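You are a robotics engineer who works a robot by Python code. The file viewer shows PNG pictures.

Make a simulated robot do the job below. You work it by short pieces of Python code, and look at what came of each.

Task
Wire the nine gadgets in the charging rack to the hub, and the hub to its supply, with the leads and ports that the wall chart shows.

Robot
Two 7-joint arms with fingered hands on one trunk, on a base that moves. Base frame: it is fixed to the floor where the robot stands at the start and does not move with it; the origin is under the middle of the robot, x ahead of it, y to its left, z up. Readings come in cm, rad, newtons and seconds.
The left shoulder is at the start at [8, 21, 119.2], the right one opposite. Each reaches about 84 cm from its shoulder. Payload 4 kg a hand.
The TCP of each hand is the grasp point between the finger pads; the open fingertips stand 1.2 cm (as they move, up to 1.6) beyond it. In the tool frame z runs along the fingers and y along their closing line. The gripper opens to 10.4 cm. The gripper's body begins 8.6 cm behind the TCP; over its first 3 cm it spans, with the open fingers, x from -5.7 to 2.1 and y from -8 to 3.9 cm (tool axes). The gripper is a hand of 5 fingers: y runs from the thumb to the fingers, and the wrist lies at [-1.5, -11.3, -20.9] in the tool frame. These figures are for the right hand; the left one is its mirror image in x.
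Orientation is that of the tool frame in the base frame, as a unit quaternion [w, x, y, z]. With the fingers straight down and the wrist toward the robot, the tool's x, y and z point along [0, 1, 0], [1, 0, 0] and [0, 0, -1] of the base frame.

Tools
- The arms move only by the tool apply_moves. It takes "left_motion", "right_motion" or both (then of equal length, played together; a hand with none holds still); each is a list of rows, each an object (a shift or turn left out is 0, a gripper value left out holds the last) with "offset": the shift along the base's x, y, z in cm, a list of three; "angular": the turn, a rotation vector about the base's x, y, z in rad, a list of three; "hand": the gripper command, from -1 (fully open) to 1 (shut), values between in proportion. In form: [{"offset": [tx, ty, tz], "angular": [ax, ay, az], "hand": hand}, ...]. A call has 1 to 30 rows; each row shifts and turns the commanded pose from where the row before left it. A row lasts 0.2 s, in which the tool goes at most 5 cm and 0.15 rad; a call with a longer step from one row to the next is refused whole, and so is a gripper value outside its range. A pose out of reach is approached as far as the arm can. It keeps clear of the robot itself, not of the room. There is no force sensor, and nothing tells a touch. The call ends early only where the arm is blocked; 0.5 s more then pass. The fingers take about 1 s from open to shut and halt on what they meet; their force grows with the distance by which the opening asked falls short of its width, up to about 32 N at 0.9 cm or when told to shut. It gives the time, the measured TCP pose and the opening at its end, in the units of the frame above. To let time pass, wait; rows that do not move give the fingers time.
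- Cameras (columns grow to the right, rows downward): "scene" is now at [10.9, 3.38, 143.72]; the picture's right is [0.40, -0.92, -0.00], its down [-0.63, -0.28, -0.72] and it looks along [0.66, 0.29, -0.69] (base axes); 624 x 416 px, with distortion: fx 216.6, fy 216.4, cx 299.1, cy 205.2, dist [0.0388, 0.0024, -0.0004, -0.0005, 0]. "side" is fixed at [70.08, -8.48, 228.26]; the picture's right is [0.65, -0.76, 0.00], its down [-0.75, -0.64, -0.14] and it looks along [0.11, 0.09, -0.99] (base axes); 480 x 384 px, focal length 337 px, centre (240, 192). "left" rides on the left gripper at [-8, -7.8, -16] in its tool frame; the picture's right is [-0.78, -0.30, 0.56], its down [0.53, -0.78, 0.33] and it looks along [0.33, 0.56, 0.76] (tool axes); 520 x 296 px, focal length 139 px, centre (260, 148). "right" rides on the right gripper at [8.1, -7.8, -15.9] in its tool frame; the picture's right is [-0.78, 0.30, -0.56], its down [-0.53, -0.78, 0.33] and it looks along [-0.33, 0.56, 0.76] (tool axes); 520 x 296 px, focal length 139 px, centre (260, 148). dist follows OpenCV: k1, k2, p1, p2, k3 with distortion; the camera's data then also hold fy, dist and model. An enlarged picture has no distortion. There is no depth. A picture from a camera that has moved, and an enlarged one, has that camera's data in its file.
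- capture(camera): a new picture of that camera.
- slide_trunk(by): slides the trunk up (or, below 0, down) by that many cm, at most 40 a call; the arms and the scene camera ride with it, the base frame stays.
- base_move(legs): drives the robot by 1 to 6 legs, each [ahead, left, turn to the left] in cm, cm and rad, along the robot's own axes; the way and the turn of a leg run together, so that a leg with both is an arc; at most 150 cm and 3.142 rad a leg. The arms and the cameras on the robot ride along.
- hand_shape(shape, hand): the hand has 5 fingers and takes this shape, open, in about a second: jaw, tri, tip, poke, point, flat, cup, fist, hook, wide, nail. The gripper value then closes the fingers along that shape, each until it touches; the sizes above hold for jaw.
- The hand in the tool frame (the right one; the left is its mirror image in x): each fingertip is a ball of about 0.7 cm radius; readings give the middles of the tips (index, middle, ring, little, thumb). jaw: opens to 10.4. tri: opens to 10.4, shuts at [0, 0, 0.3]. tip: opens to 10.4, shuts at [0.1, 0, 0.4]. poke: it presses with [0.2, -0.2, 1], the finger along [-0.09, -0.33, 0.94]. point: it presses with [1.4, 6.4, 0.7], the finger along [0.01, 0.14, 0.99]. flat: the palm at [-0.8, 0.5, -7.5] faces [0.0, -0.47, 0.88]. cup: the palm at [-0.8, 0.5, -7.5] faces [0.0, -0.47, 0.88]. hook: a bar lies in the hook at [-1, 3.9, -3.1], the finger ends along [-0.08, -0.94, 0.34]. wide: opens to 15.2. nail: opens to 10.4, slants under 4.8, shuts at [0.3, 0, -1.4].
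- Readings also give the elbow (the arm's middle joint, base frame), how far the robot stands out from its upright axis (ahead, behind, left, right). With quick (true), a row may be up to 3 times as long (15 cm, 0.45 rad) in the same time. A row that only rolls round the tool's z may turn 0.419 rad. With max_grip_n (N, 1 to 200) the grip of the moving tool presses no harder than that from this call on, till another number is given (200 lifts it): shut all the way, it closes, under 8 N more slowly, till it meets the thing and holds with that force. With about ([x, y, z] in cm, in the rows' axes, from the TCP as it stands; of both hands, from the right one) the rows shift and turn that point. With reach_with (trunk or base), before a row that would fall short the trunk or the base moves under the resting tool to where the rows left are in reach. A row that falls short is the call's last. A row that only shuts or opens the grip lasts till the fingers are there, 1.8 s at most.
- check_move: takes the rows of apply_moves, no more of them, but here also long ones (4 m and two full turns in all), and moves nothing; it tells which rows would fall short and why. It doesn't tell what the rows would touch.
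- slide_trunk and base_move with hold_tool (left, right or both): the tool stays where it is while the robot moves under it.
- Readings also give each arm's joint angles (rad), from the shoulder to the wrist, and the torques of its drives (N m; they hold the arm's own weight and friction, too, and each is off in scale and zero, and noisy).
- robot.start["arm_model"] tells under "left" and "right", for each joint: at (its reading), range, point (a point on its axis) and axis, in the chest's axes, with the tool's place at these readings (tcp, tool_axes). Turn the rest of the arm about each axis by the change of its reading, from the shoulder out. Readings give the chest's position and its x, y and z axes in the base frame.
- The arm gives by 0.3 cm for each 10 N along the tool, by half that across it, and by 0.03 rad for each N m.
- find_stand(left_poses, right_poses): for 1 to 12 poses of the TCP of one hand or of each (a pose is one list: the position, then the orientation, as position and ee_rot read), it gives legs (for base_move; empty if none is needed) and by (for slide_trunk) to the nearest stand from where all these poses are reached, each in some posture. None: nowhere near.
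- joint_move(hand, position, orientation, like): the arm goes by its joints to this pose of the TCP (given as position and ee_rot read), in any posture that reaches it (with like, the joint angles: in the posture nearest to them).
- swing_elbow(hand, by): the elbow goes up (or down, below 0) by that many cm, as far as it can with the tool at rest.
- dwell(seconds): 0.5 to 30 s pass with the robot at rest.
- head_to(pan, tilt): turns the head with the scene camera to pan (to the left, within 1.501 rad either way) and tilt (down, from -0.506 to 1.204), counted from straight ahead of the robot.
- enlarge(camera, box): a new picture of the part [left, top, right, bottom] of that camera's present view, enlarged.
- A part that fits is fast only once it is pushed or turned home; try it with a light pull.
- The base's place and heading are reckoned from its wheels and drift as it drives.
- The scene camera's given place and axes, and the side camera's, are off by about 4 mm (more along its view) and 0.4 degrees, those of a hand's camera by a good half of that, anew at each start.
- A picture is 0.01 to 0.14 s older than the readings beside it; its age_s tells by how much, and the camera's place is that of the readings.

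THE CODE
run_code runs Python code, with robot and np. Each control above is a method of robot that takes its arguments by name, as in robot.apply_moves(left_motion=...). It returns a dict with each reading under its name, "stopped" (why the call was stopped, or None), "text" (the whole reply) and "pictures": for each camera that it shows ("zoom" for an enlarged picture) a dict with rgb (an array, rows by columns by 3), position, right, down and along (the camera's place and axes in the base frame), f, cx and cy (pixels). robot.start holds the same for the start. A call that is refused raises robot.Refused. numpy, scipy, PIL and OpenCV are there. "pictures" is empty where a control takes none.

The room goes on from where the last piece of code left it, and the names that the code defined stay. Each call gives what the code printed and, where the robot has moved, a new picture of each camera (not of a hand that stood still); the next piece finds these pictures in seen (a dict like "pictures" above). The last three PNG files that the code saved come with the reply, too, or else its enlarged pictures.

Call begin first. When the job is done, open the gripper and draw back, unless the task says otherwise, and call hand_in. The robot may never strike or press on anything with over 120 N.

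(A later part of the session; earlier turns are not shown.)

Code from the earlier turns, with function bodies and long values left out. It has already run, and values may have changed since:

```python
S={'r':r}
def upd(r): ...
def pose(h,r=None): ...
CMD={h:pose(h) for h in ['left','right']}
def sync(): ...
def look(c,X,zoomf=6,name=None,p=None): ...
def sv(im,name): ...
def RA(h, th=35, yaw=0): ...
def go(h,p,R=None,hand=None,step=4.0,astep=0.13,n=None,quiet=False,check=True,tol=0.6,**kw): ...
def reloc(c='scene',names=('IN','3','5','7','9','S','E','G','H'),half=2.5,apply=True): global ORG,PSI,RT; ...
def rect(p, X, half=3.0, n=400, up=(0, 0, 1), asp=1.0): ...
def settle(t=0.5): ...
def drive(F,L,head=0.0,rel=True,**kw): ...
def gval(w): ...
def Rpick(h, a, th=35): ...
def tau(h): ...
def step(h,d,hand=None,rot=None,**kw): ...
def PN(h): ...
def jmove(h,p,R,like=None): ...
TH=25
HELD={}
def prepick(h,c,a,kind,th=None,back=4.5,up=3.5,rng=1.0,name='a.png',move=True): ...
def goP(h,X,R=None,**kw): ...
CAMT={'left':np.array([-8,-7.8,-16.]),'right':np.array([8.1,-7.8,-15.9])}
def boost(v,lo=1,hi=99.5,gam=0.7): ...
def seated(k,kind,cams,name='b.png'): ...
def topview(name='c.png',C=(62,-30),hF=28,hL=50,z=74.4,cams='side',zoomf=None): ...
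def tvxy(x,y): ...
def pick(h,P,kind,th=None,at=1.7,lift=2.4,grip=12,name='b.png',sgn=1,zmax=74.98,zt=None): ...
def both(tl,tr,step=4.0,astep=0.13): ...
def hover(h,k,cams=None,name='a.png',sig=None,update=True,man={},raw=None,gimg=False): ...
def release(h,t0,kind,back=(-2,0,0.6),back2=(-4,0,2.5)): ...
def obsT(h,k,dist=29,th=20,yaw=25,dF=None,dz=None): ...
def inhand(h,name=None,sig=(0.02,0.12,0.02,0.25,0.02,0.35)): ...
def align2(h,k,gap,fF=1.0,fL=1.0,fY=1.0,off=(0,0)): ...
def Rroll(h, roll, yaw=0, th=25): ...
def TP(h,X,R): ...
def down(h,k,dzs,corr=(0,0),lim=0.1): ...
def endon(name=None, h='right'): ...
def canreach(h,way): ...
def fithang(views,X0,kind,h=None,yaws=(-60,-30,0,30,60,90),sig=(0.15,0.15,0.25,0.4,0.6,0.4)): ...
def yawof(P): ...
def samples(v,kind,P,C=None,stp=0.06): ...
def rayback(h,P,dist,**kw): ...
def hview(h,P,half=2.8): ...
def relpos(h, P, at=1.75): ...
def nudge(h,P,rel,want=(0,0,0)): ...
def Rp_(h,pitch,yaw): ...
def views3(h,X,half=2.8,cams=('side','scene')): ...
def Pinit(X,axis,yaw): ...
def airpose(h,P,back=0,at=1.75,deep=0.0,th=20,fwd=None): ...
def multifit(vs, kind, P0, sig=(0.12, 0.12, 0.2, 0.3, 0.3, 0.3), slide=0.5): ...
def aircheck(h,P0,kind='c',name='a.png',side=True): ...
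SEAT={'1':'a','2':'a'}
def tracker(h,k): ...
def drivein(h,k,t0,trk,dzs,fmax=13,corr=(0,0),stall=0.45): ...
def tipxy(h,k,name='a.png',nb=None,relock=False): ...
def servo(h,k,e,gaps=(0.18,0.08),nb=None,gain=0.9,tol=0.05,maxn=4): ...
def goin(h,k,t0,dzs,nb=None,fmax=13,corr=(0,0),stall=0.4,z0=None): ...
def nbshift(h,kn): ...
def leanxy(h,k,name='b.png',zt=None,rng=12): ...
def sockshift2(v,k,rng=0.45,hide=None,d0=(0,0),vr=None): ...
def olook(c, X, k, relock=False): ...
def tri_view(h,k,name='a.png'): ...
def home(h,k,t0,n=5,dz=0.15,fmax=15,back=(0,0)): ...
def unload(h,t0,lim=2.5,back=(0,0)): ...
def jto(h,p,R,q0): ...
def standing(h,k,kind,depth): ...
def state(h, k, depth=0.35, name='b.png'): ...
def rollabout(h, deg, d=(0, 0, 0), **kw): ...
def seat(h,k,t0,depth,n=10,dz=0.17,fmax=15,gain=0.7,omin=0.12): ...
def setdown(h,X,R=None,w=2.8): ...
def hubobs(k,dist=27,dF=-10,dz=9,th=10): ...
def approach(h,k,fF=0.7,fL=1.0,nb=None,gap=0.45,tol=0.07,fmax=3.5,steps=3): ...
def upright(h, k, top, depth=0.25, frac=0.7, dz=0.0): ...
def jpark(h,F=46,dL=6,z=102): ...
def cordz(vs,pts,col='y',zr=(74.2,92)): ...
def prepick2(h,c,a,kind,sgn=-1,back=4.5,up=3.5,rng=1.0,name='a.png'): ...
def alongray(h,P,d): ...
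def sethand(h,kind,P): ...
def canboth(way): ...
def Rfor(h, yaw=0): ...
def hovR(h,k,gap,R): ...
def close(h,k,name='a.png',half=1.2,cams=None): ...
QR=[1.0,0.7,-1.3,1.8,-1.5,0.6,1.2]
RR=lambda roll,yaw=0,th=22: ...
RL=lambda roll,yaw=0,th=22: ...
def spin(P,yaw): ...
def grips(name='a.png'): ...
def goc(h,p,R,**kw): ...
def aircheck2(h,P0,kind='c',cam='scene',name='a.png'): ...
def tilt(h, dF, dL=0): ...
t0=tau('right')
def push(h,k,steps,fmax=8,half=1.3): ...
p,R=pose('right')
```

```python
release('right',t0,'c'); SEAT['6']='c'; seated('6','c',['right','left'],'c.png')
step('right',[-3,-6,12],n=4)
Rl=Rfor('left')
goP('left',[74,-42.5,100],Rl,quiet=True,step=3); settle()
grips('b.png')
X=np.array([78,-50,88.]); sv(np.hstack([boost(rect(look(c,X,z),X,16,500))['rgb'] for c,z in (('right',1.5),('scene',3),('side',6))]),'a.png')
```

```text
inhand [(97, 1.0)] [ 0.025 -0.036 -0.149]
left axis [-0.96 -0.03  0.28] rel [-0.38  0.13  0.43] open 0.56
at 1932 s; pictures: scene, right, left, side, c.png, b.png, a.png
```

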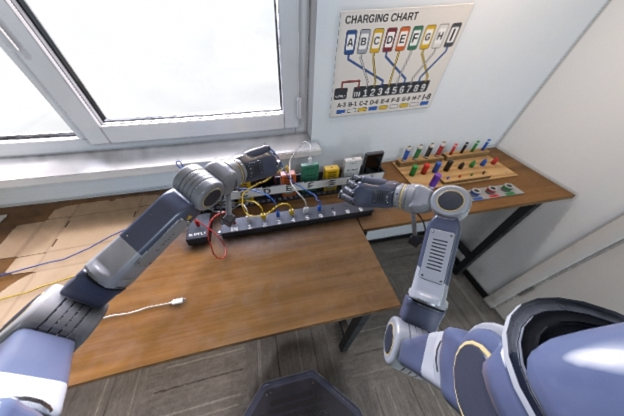

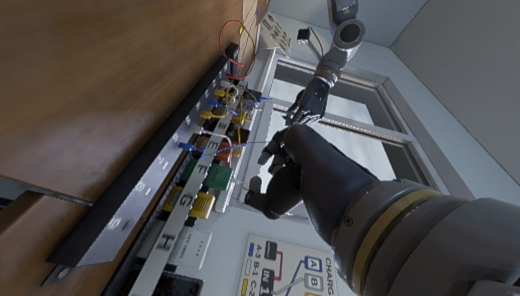

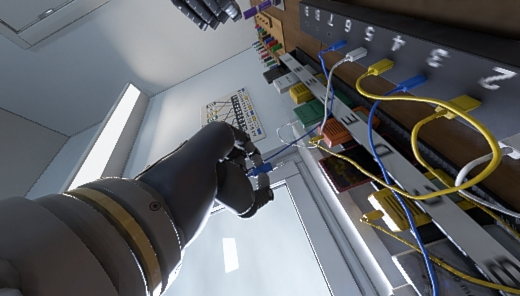

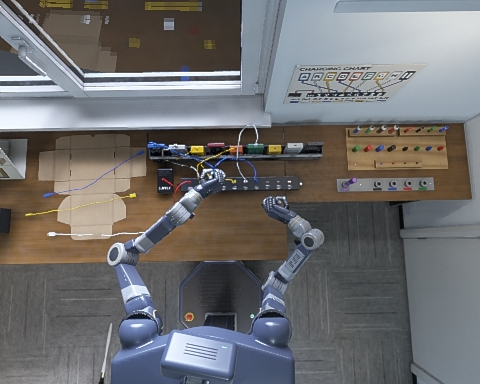

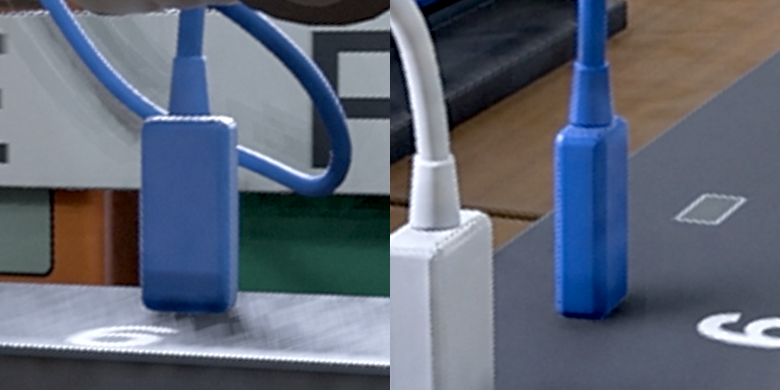

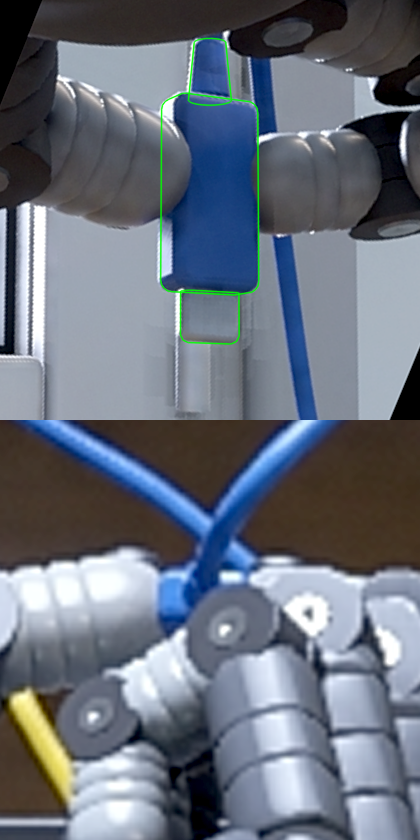

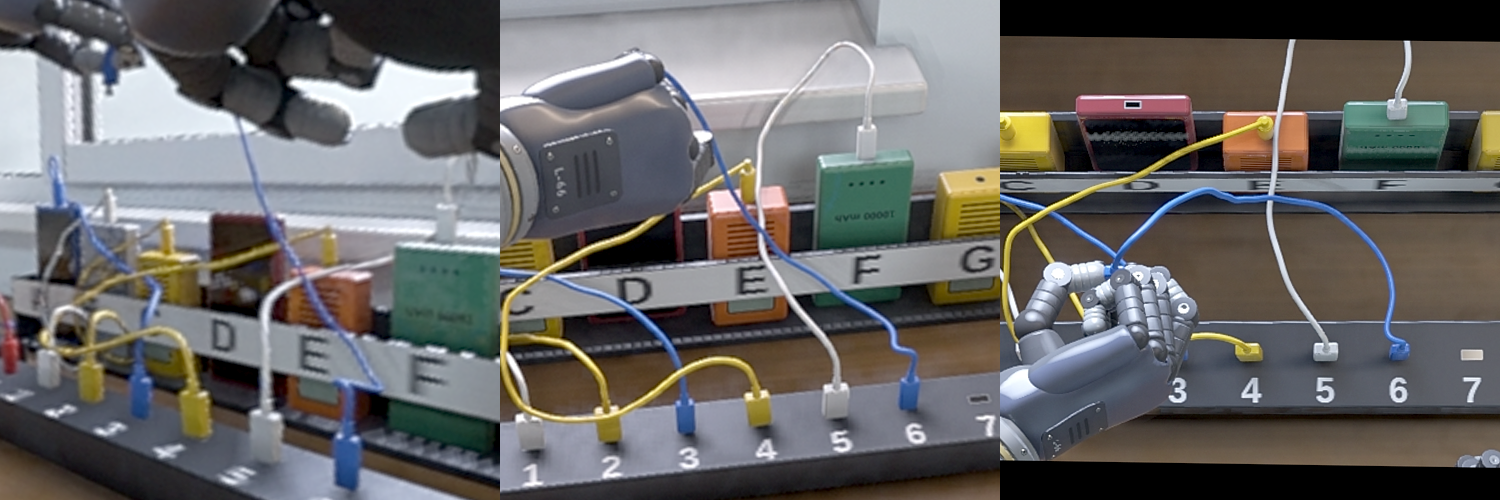

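```python
tr=obsT('right','D',dist=27,th=15,dF=-11,dz=7.5); Xr=tr[0]+tr[1]@PN('right'); print(Xr)
Rl=Rfor('left')
way=[(([80,-42.5,101],Rl),(Xr+[-10,-8,5],tr[1])),(([86.5,-42.5,97],Rl),(Xr,tr[1])),(([86.9,-42.5,90.8],Rl),(Xr,tr[1]))]
ok=canboth(way); print(ok)
if ok[0]:
    for (a,b),(c,d) in way[:2]: both(TP('left',a,b),TP('right',c,d),step=3)
    step('left',[0,0,0],hand=1.0,max_grip_n=14); settle()
    inhand('left','b.png',sig=(0.1,0.12,0.1,0.25,0.1,0.35)); print(HELD['left']['P'][1][:,2].round(2),S['r']['left_opening'])
    Rl=Rfor('left'); go('left',*hovR('left','D',1.3,Rl),step=2); settle()
    P=hover('left','D',raw='c.png',sig=(0.08,0.08,0.05,0.3,0.3,0.3))
```

```text
[ 87.39  -55.664 101.04 ]
(True, 'every row is in reach\nleft fingertips at the last pose, as now bent (base frame): [[93.2, 26.3, 90.5], [89.3, 24.6, 93.0], [89.0, 24.7, 94.8], [88.8, 24.7, 96.1], [91.7, 27.9, 90.6]]\nright fingertips ')
left p [ 81.455 -42.731 100.72 ] err [ 0.006 -0.107 -0.091] rot err deg [ 0.109  0.138 -0.357] open 0.56 q [ 0.394  1.208 -1.203  1.319 -2.133  0.445  1.871]
right p [ 78.881 -62.947 105.84 ] err [ 0.169  0.101 -0.037] rot err deg [0.541 0.059 0.463] open 1.69 q [ 0.401  1.114  0.     0.979  1.367 -1.621 -2.457]
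left p [ 87.856 -42.705  96.72 ] err [-0.093 -0.081 -0.091] rot err deg [ 0.046  0.167 -0.271] open 0.52 q [ 0.251  1.223 -1.192  0.942 -1.585  0.321  1.271]
right p [ 88.851 -55.064 100.9  ] err [ 0.14  -0.016  0.023] rot err deg [0.283 0.172 0.239] open 1.69 q [ 0.208  1.325 -0.007  0.377  1.339 -1.347 -2.798]
inhand [(99, 0.98)] [-0.118 -0.037 -0.048]
[-0.97  0.06  0.24] 0.5
left p [ 87.954 -42.66   92.95 ] err [-0.235  0.075 -0.125] rot err deg [ 0.085  0.211 -0.204] open 0.5 q [ 0.23   1.175 -1.216  0.902 -1.6    0.281  1.159]
  left ref score 0.96 shift cm [-0.077  0.149]
  right ref score 0.86 shift cm [-0.004 -0.066]
  fit [(98, 1.0), (52, 0.71)] moved [-0.357  0.308  0.137] opening 0.51
tip-sock [-0.605  0.455  1.311]  lean of tip F -1.4 L 7.5 yaw -1.9
at 1939 s; pictures: scene, right, left, side, b.png, a.png, c.png
```

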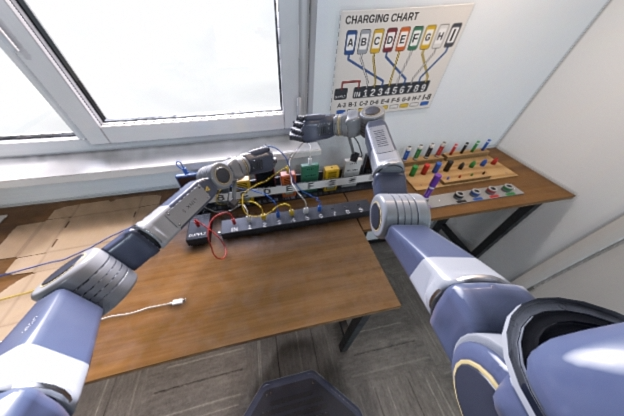

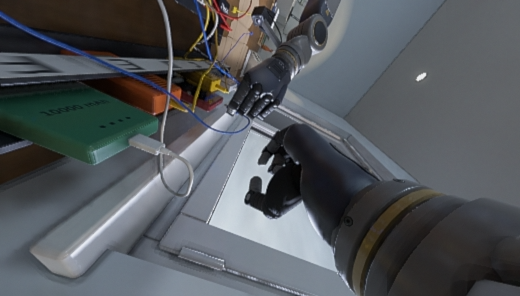

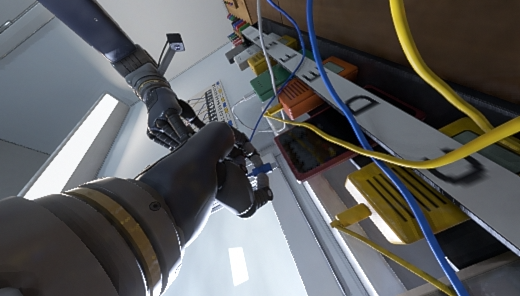

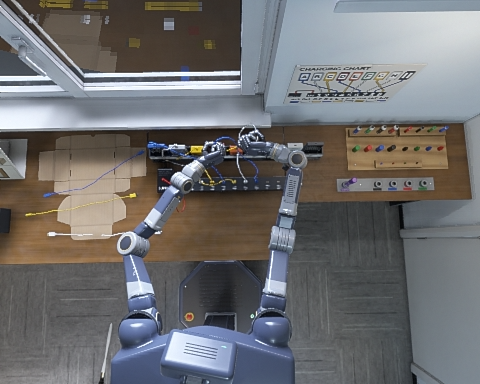

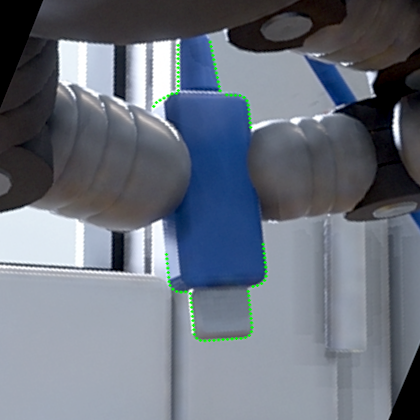

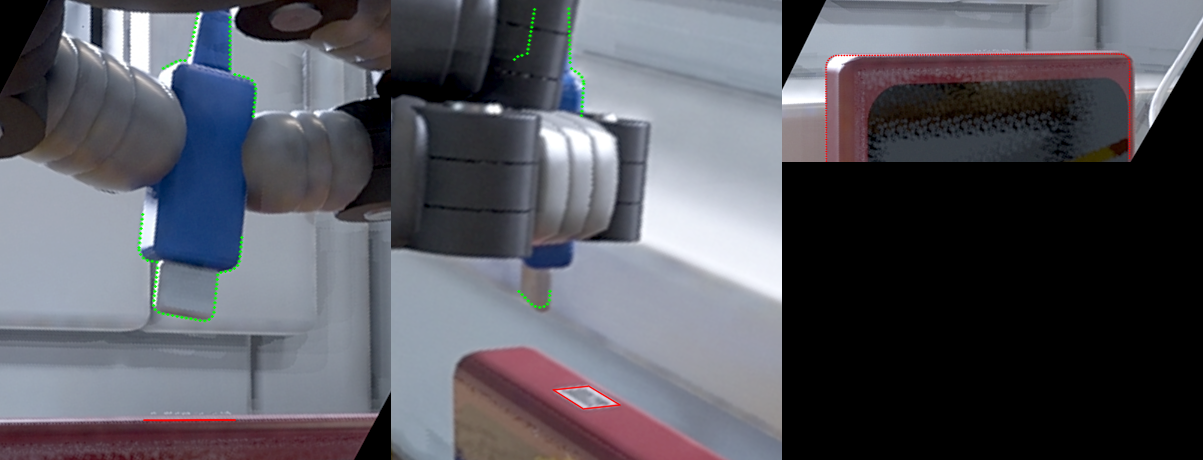

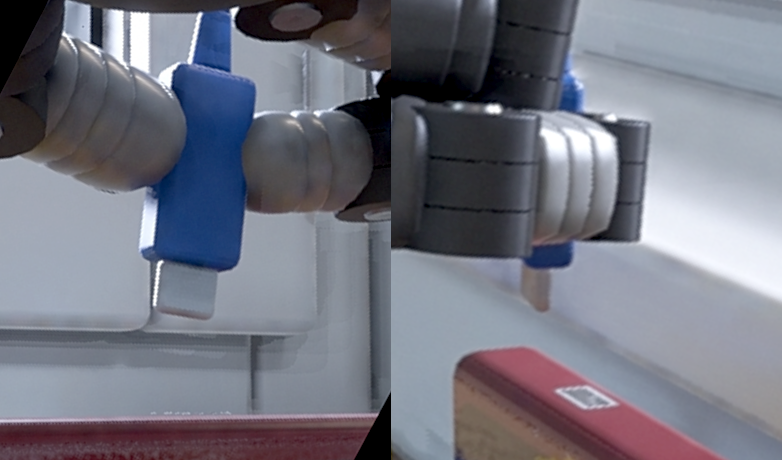

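```python
align2('left','D',0.9,fF=0.0,fL=0.9)
P=hover('left','D',raw='c.png',sig=(0.06,0.06,0.04,0.3,0.3,0.3)); print(S['r']['left_joint angles'])
p,R=pose('left'); print('cam',p+R@CAMT['left'])
```

```text
left ref score 0.94 shift cm [0.027 0.152]
  right ref score 0.83 shift cm [-0.011 -0.071]
  fit [(97, 1.0), (81, 0.69)] moved [-0.116 -0.035 -0.169] opening 0.51
tip-sock [0.045 0.026 0.844]  lean of tip F -2.4 L 2.3 yaw -0.4
[0.185, 1.094, -1.073, 0.855, -1.44, 0.248, 0.939]
cam [ 71.784 -34.265  88.225]
at 1941 s; pictures: scene, left, side, a.png, c.png
```

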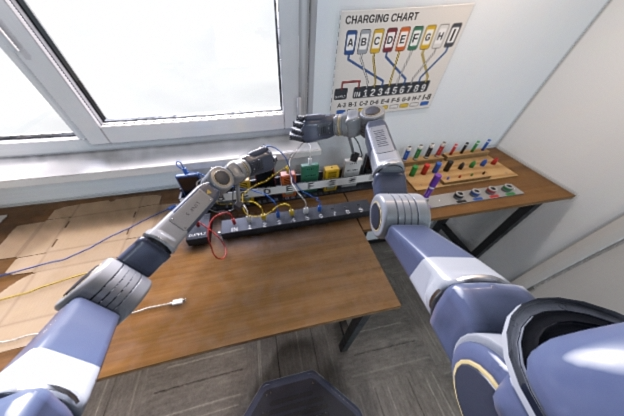

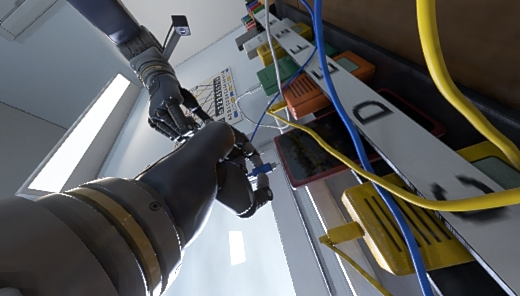

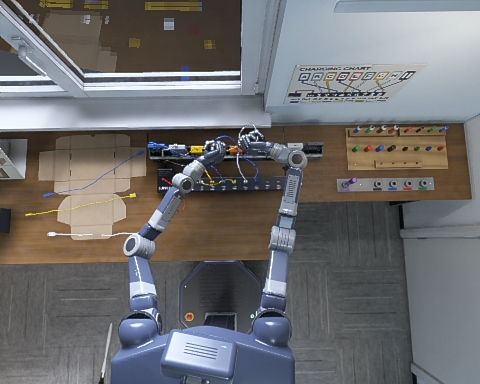

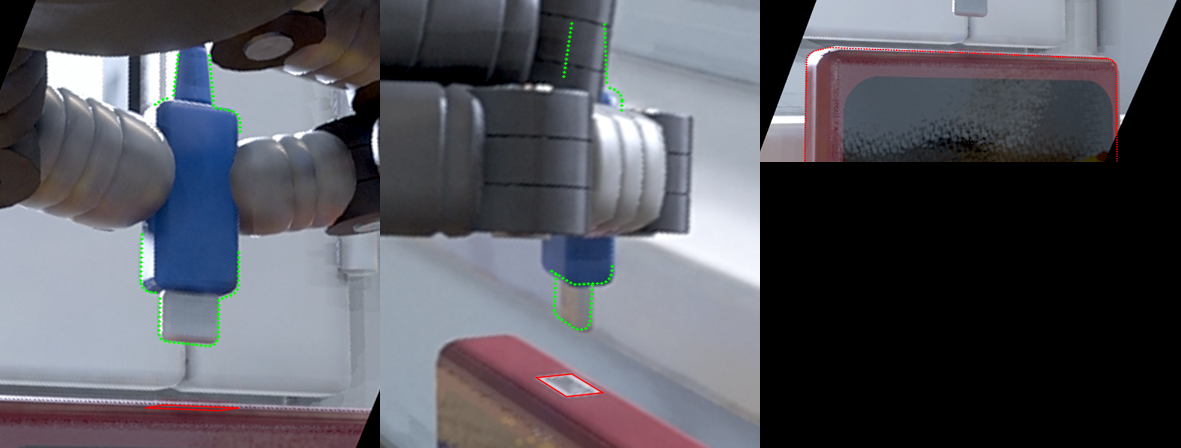

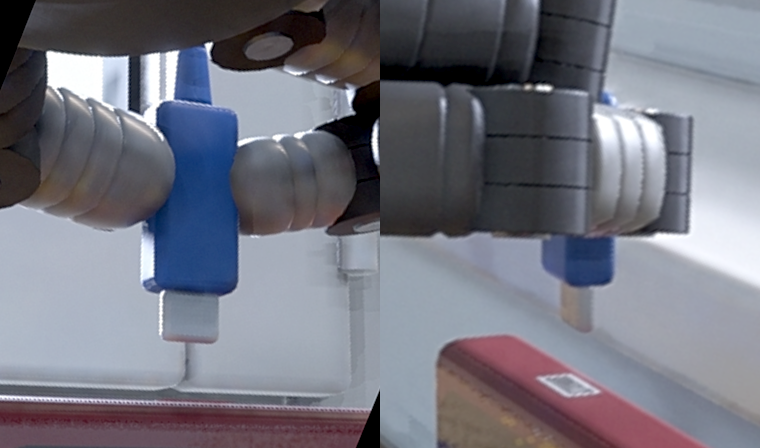

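```python
align2('left','D',0.45,fF=0.0,fL=0.6)
e=tipxy('left','D',lockrng=0.25)
e=servo('left','D',e,gaps=(0.22,0.13),maxn=4,tol=0.05,gain=0.7)
close('left','D','b.png')
```

```text
own lock 0.95 [ 0.037 -0.021]
  observer lock 0.8 [-0.017 -0.065]
tip offset F 0.048 L -0.054 gap own 0.44 obs 0.38 match 1.0 0.96
  own lock 0.92 [0.069 0.245]
tip offset F 0.030 L -0.079 gap own 0.36 obs 0.32 match 1.0 0.93
  own lock 0.95 [-0.021  0.131]
tip offset F 0.027 L -0.030 gap own 0.25 obs 0.16 match 1.0 0.87
at 1943 s; pictures: scene, left, side, a.png, b.png
```

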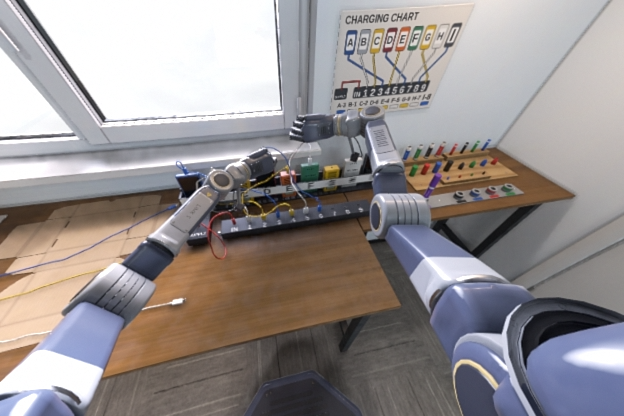

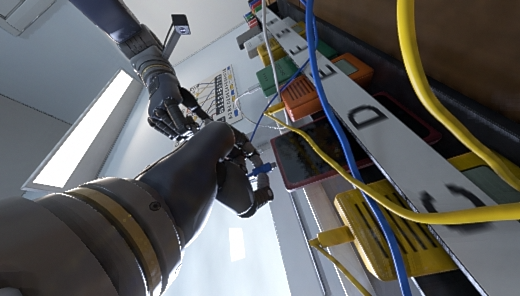

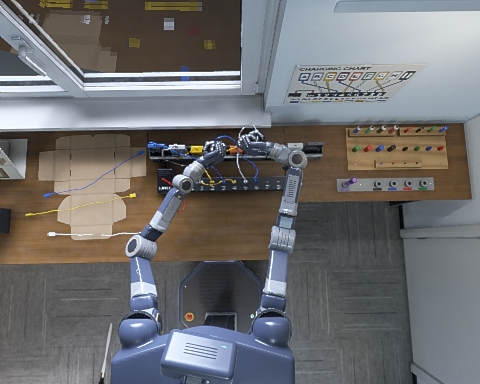

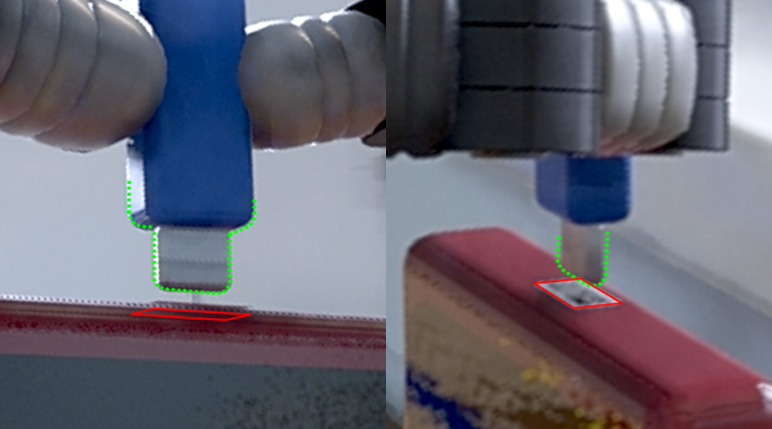

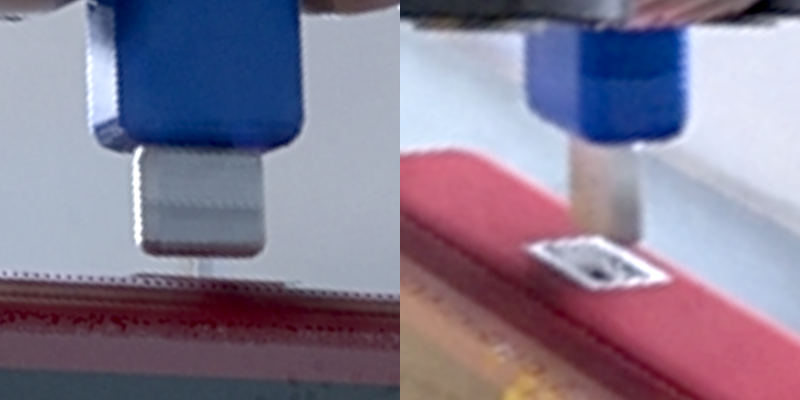

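```python
t0=tau('left'); S['dep']=0.1
push('left','D',[[-0.04,0,-0.2],[0,0,-0.14],[0,0,-0.14]],fmax=4)
```

```text
[-0.9  0.4  2.1] 0.51 (array([3.4, 0.5]), -0.01) pinch [ 0.04 -0.02  2.2 ]
[ 1.2 -0.9  2.9] 0.51 (array([3. , 0.7]), 0.06) pinch [-0.07  0.14  2.08]
[ 1.6 -1.4  3.8] 0.51 (array([2.8, 0.2]), 0.1) pinch [-0.08  0.14  2.04]
at 1944 s; pictures: scene, side, a.png
```

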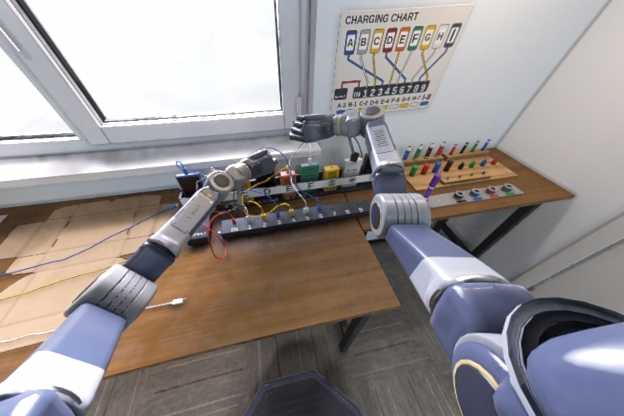

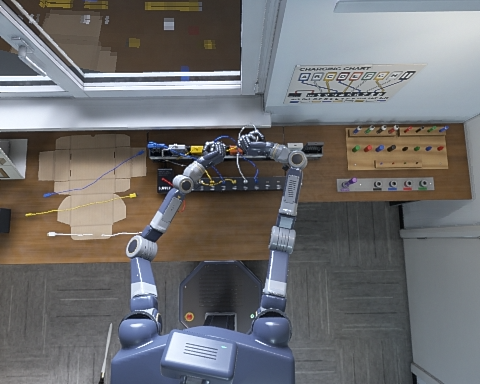

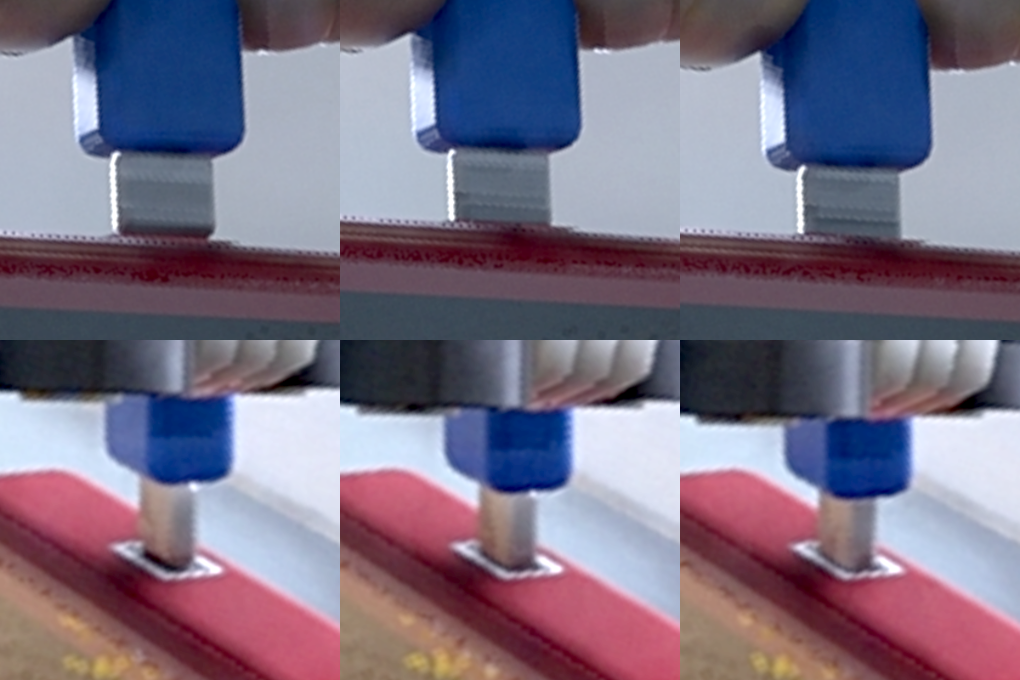

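```python
step('left',[0,0,0],hand=1.0,max_grip_n=18); settle()
push('left','D',[[-0.04,-0.02,-0.15],[-0.03,0,-0.16],[0,0,-0.16],[0,0,-0.16]],fmax=10,half=1.6)
```

```text
[ 2.6 -1.2  4.2] 0.5 (array([1.7, 1.4]), 0.13) pinch [-0.12  0.15  2.05]
[ 2.4 -1.3  6.4] 0.5 (array([1.2, 1.6]), 0.17) pinch [-0.11  0.07  1.94]
[ 1.9 -1.1  7.6] 0.5 (array([3. , 0.7]), 0.24) pinch [-0.04  0.01  1.87]
[ 2.7 -1.9  8.6] 0.5 (array([ 1.5, -0.2]), 0.32) pinch [-0.05 -0.    1.82]
at 1947 s; pictures: scene, side, a.png
```

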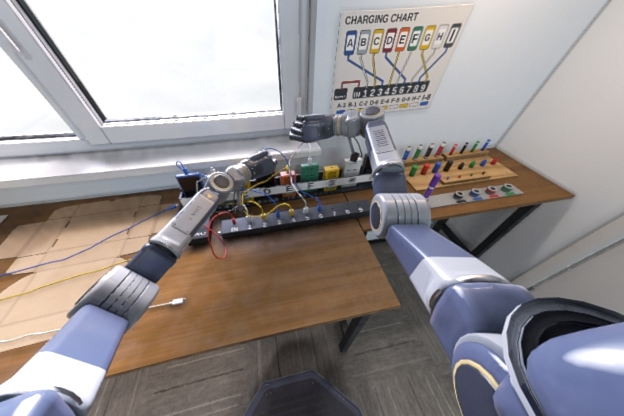

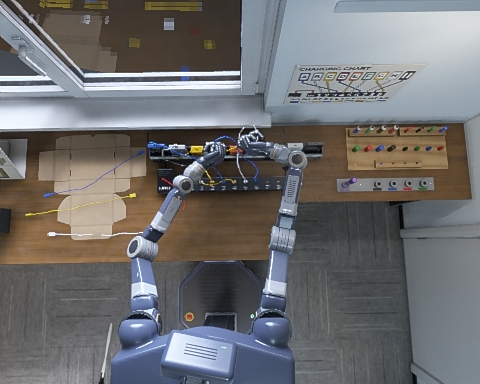

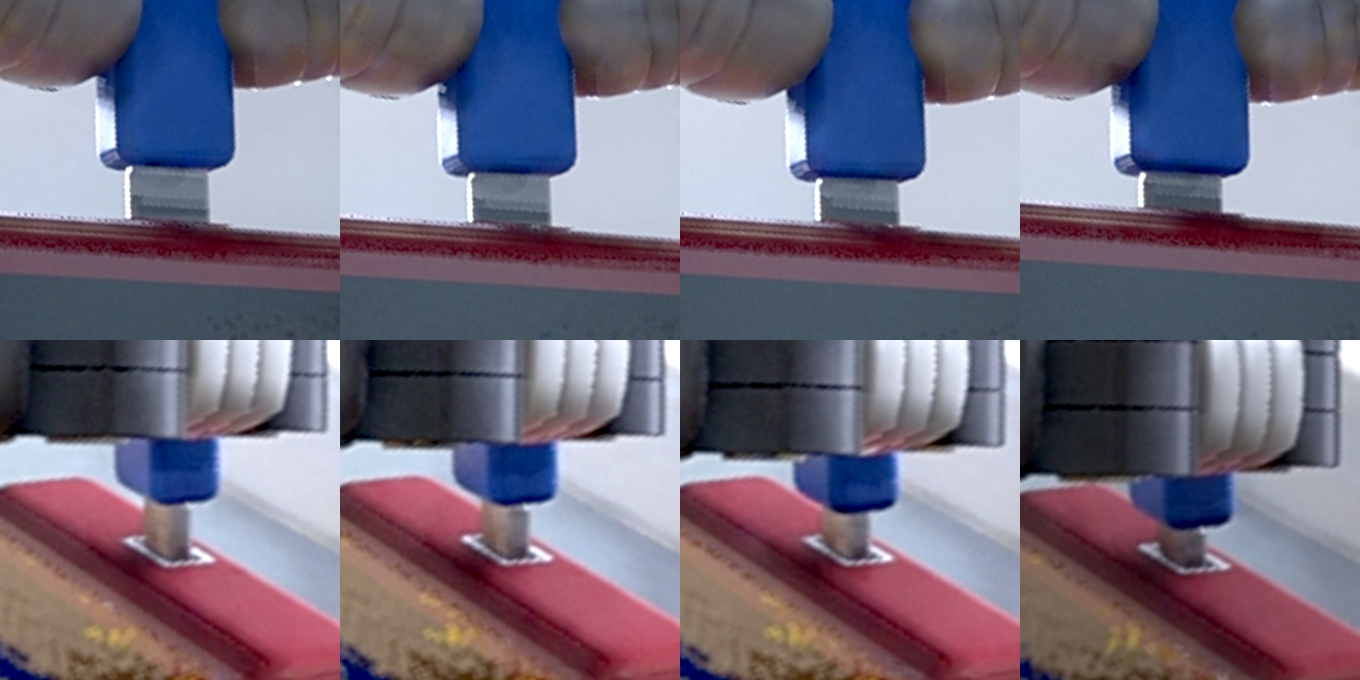

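```python
step('left',[0,0,0],hand=1.0,max_grip_n=22); settle()
push('left','D',[[0,0,-0.16]]*5,fmax=14,half=1.6)
```

```text
[ 3.2 -1.8 10.2] 0.47 (array([ 1.1, -0. ]), 0.37) pinch [-0.12  0.15  1.75]
[ 5.3 -2.7  7.5] 0.47 (array([ 2.1, -2.8]), 0.65) pinch [-0.02 -0.09  1.22]
[ 4.9 -2.2  9.2] 0.47 (array([ 4.9, -2.5]), 0.6) pinch [-0.03 -0.1   1.2 ]
[ 4.7 -1.9 11.2] 0.46 (array([ 6. , -2.5]), 0.6) pinch [-0.   -0.1   1.13]
[ 6.4 -3.  12.9] 0.46 (array([10.1, -7. ]), 0.6) pinch [-0.1   0.04  1.28]
at 1950 s; pictures: scene, left, side, a.png
```

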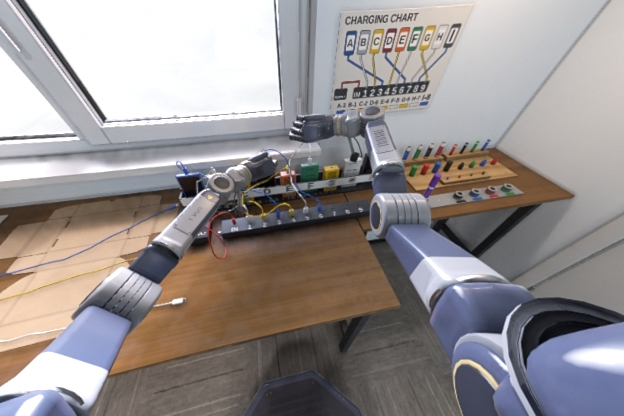

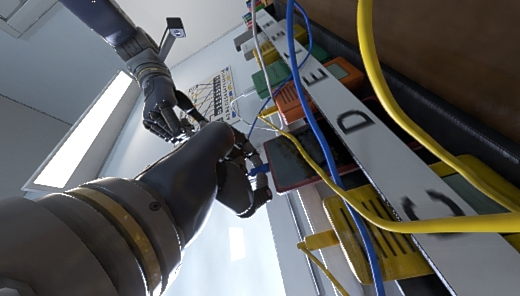

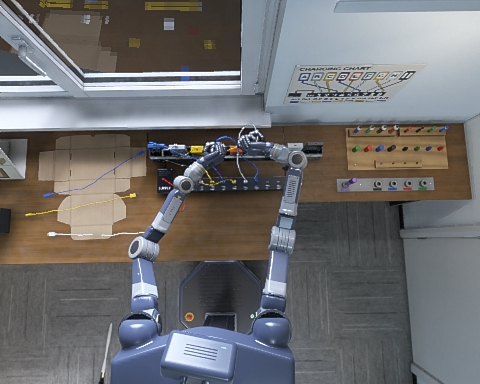

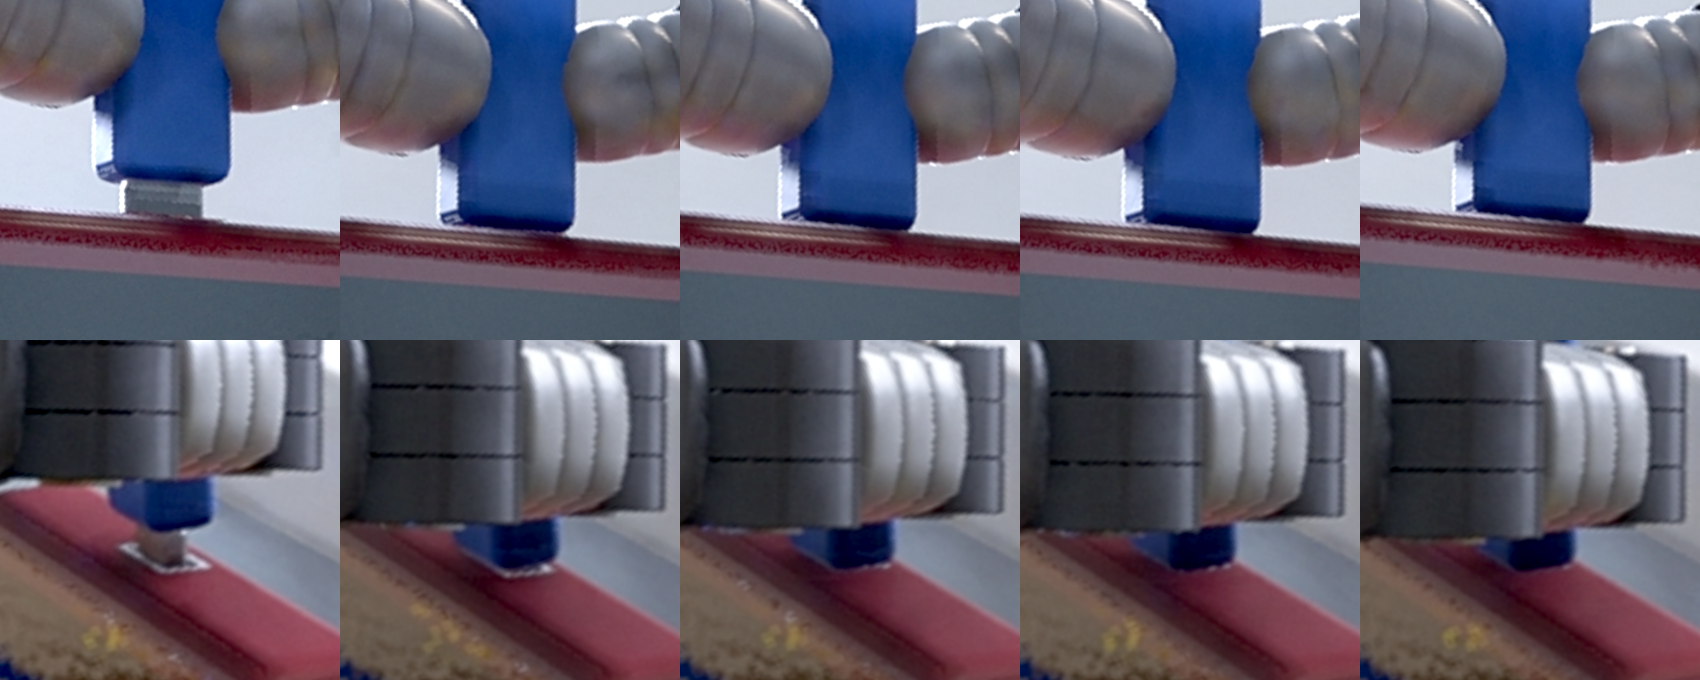

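```python
release('left',t0,'c',back=(-1.6,0,1.0),back2=(-3,0,6)); SEAT['D']='c'; seated('D','c',['left','right'])
step('left',[-5,2,7],n=3); step('right',[-10,-3,6],n=4)
step('left',[-12,6,0],n=4)
r=upd(robot.slide_trunk(by=8)); settle(); sync()
jpark('left',F=46,dL=6,z=106); jpark('right',F=44,dL=12,z=106)
drive(7,-26,rel=False); reloc(names=('7','8','9','G','H','I'))
topview('c.png',C=(66,-25),hF=34,hL=70)
```

```text
left p [ 56.643 -12.504 106.03 ] err [ 0.142 -0.023  0.03 ] rot err deg [0.053 0.261 0.106] open 1.75 q [ 1.435  1.012 -1.07   2.203  1.012 -1.316  0.284]
right p [ 54.323 -74.441 106.1  ] err [-0.178  0.04   0.1  ] rot err deg [0.011 0.011 0.248] open 1.69 q [ 1.616  0.99  -1.038  2.131  1.206 -1.283  0.04 ]
base (array([  6.833, -25.068]), np.float64(-0.01009907131439558))
reloc n 6 deg 0.14 shift [-0.08   0.267] res 0.02
at 1975 s; pictures: scene, right, left, side, b.png, c.png
```

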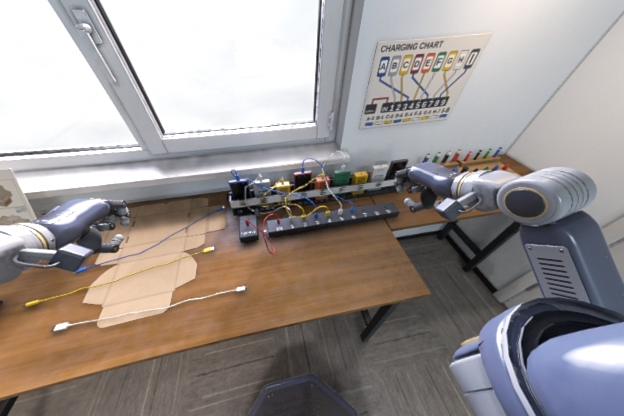

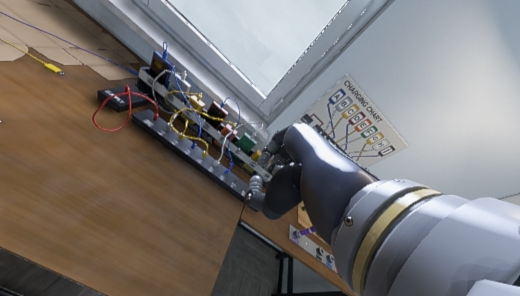

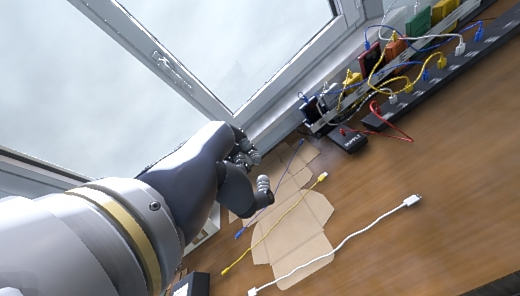

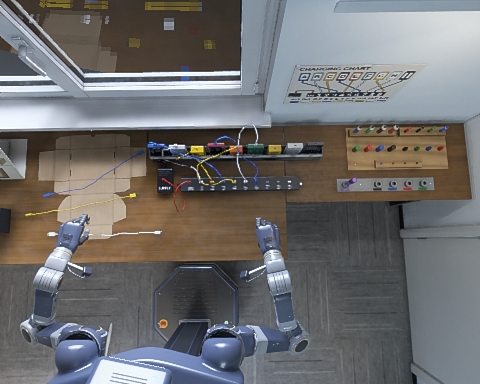

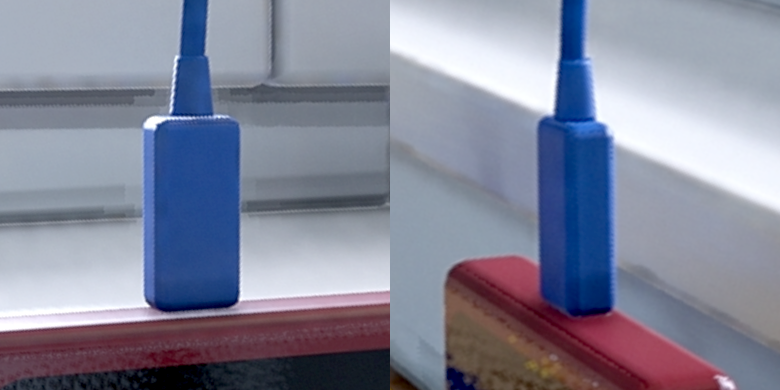

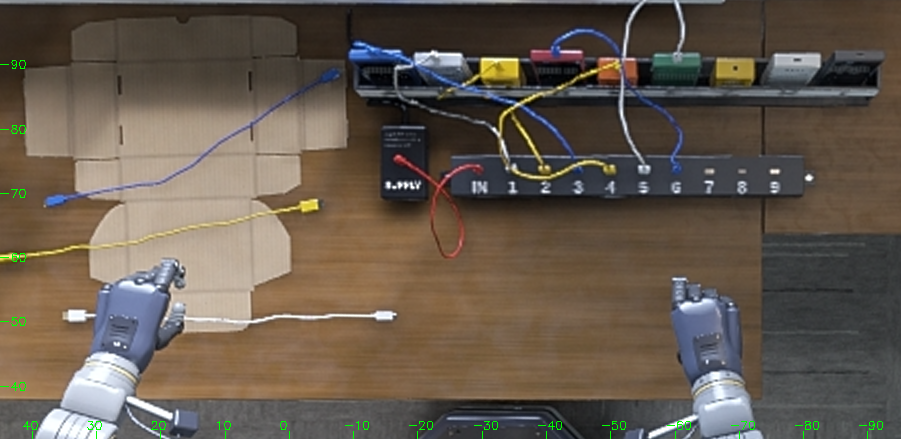

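```python
c=tvxy(385,316); print(c)
R=Rpick('left',(0,-1),TH)
goP('left',[51,-9,90],R,quiet=True)
P=prepick('left',c,(0,-1),'c')
way=[([51,-5,100],R),([51,12,116],Rroll('left',100,-10,25)),([52,26,126],Rroll('left',140,10,15)),([54,5,136],Rroll('left',160,0,10)),([56,-29,137],Rroll('left',160,0,10))]
print(canreach('left',way))
```

```text
[ 50.911 -14.889]
left p [ 50.955 -10.633  76.69 ] err [ 0.044  0.169 -0.278] rot err deg [ 0.421 -0.106  0.035] open 2.36 q [ 1.641  0.586 -2.004  1.794  0.616 -0.77   0.52 ]
plug mid [ 51.04  -14.757  74.375] dir deg -90.5 [(133, 0.005, 0.93)]
(True, 'every row is in reach\nleft fingertips at the last pose, as now bent (base frame): [[59.6, 16.9, 137.6], [58.4, 13.5, 135.2], [57.8, 13.5, 133.4], [57.3, 13.3, 1')
at 1978 s; pictures: scene, left, side, a.png
```

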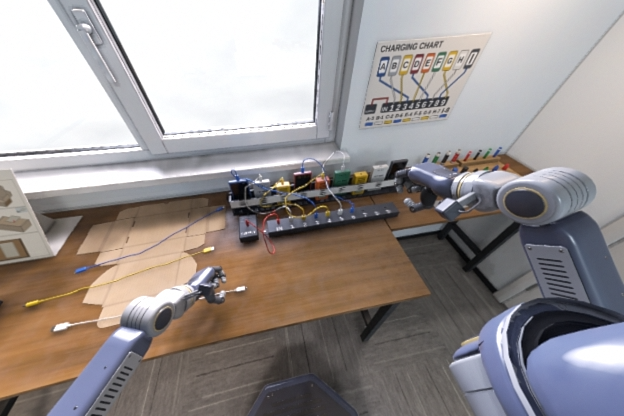

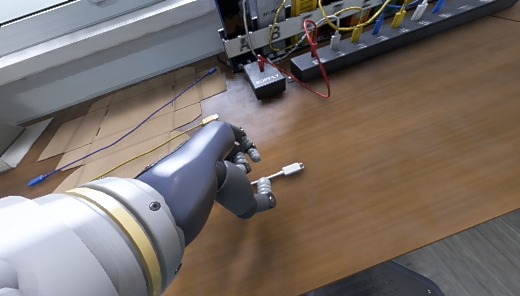

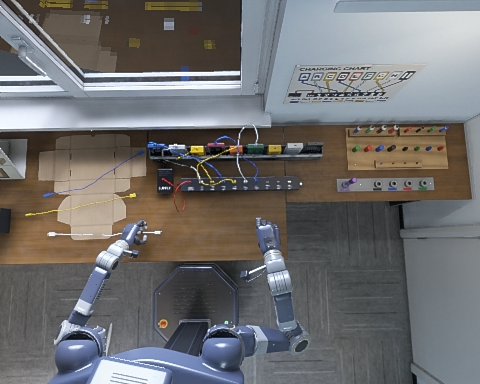

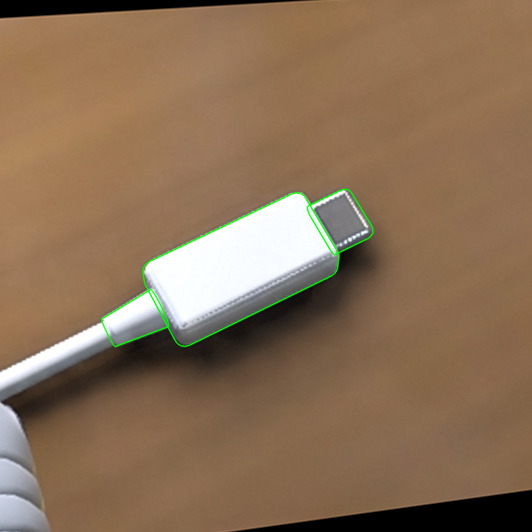

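```python
ok=pick('left',P,'c',at=1.5,grip=5); print(ok)
if ok:
    R=CMD['left'][1]
    way=[([51,-4,100],R),([51,13,116],Rroll('left',100,-10,25)),([51.5,28,126],Rroll('left',140,10,15)),([52,24,135],Rroll('left',155,5,10)),([55,-28,137],Rroll('left',160,0,10))]
    for w in way: goP('left',*w,quiet=True,step=2.8,astep=0.09); print(S['r']['left_opening'],S['r']['left_joint angles'])
    step('right',[0,0,0],hand=gval(2.9))
    try: jmove('right',np.array([52,-46,93.]),RA('right',21,15),like=QR)
    except robot.Refused as ex: print(ex)
    upd(robot.dwell(seconds=10)); print(S['r']['left_opening'])
    X=np.array([55,-28,88.]); vs=[boost(rect(look(c,X,z),X,7,420)) for c,z in (('right',2.5),('scene',5),('side',6))]; S['vs']=vs
    sv(np.hstack([v['rgb'] for v in vs]),'a.png')
```

```text
touch at [ 51.02  -14.659  74.849] aim [ 51.042 -14.557  74.85 ] [-2.1  0.4  6.3]
opening 0.78 0.78 [-0.33, 0.97, -1.47] [-0.31, -1.34, -1.48]
True
0.76 [1.388, 0.935, -1.267, 2.096, 1.122, -1.339, 0.621]
0.76 [1.332, 0.349, -0.483, 1.627, 2.377, -1.122, -1.248]
0.54 [1.749, 0.742, -1.089, 1.888, 2.187, 0.232, -0.466]
NOT MOVED: left hand would fall short: row 4 (row 4: joint 1, 5 at its end (1 is at the shoulder); short by 0.8 cm and 0.017 rad; another posture of the arm reaches the last pose; with reach_with the robot looks for a place from which the rows are in reach)
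left fingertips at the last pose, as now bent (base frame): [[20.9, 51.9, 135.4], [18.7, 48.9, 133.2], [17.9, 48.9, 131.4], [17.4, 48.9, 130.3], [22.2, 50.5, 134.3]]
Traceback (most recent call last):
  File "code366", line 5, in <module>
    for w in way: goP('left',*w,quiet=True,step=2.8,astep=0.09); print(S['r']['left_opening'],S['r']['left_joint angles'])
                  ~~~^^^^^^^^^^^^^^^^^^^^^^^^^^^^^^^^^^^^^^^^^^
  File "code55", line 4, in goP
    return go(h,np.array(X,float)-R@PN(h),R,**kw)
  File "code14", line 9, in go
    print('NOT MOVED:',t); raise RuntimeError('reach')
                           ^^^^^^^^^^^^^^^^^^^^^^^^^^^
RuntimeError: reach
at 1997 s; pictures: scene, left, side, b.png
```

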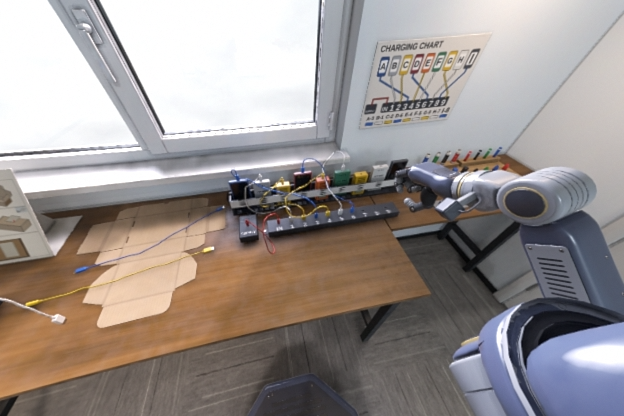

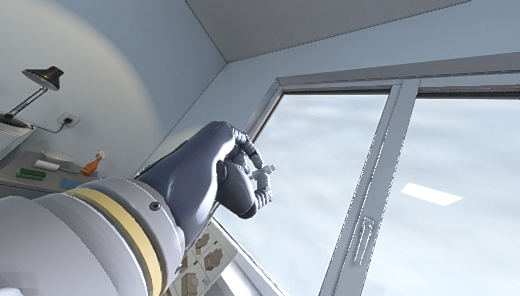

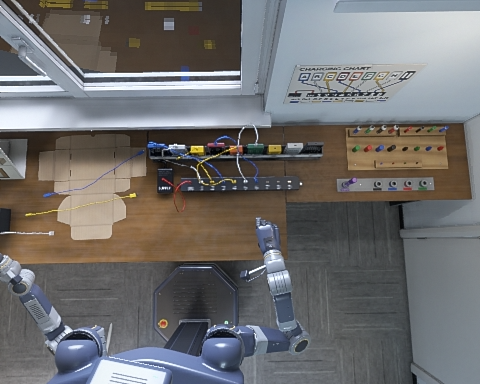

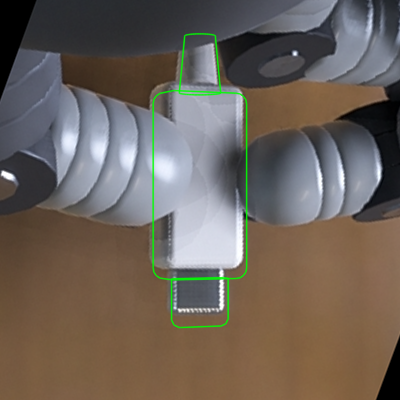

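```python
Rc=CMD['left'][1]
opts={'a':[([53,26,135],Rc),([55,0,137],Rc),([55,-28,137],Rroll('left',160,0,10))],
'b':[([56,24,135],Rc),([56,0,137],Rroll('left',150,0,10)),([55,-28,137],Rroll('left',160,0,10))],
'c':[([54,24,135],Rroll('left',130,10,15)),([55,0,137],Rroll('left',130,0,15)),([55,-28,137],Rroll('left',160,0,10))],
'd':[([54,24,135],Rroll('left',130,-10,15)),([55,0,137],Rroll('left',130,-20,15)),([55,-28,137],Rroll('left',160,-20,10))]}
for k,w in opts.items(): print(k,canreach('left',w))
```

```text
a (True, 'every row is in reach\nleft fingertips at the last pose, as now bent (base frame): [[58.9, 16.3, 137.3], [56.6, 13.4, 135.2], [55.9, 13.3, 133.4], [55.5, 13.4, 1')
b (True, 'every row is in reach\nleft fingertips at the last pose, as now bent (base frame): [[58.9, 16.3, 137.3], [56.6, 13.4, 135.2], [55.9, 13.4, 133.4], [55.5, 13.4, 1')
c (True, 'every row is in reach\nleft fingertips at the last pose, as now bent (base frame): [[58.9, 16.3, 137.3], [56.6, 13.4, 135.2], [55.9, 13.4, 133.4], [55.5, 13.4, 1')
d (True, 'every row is in reach\nleft fingertips at the last pose, as now bent (base frame): [[59.1, 16.4, 137.3], [55.9, 14.5, 135.2], [55.3, 14.7, 133.4], [54.9, 14.8, 1')
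at 1999 s; pictures: scene, side
```

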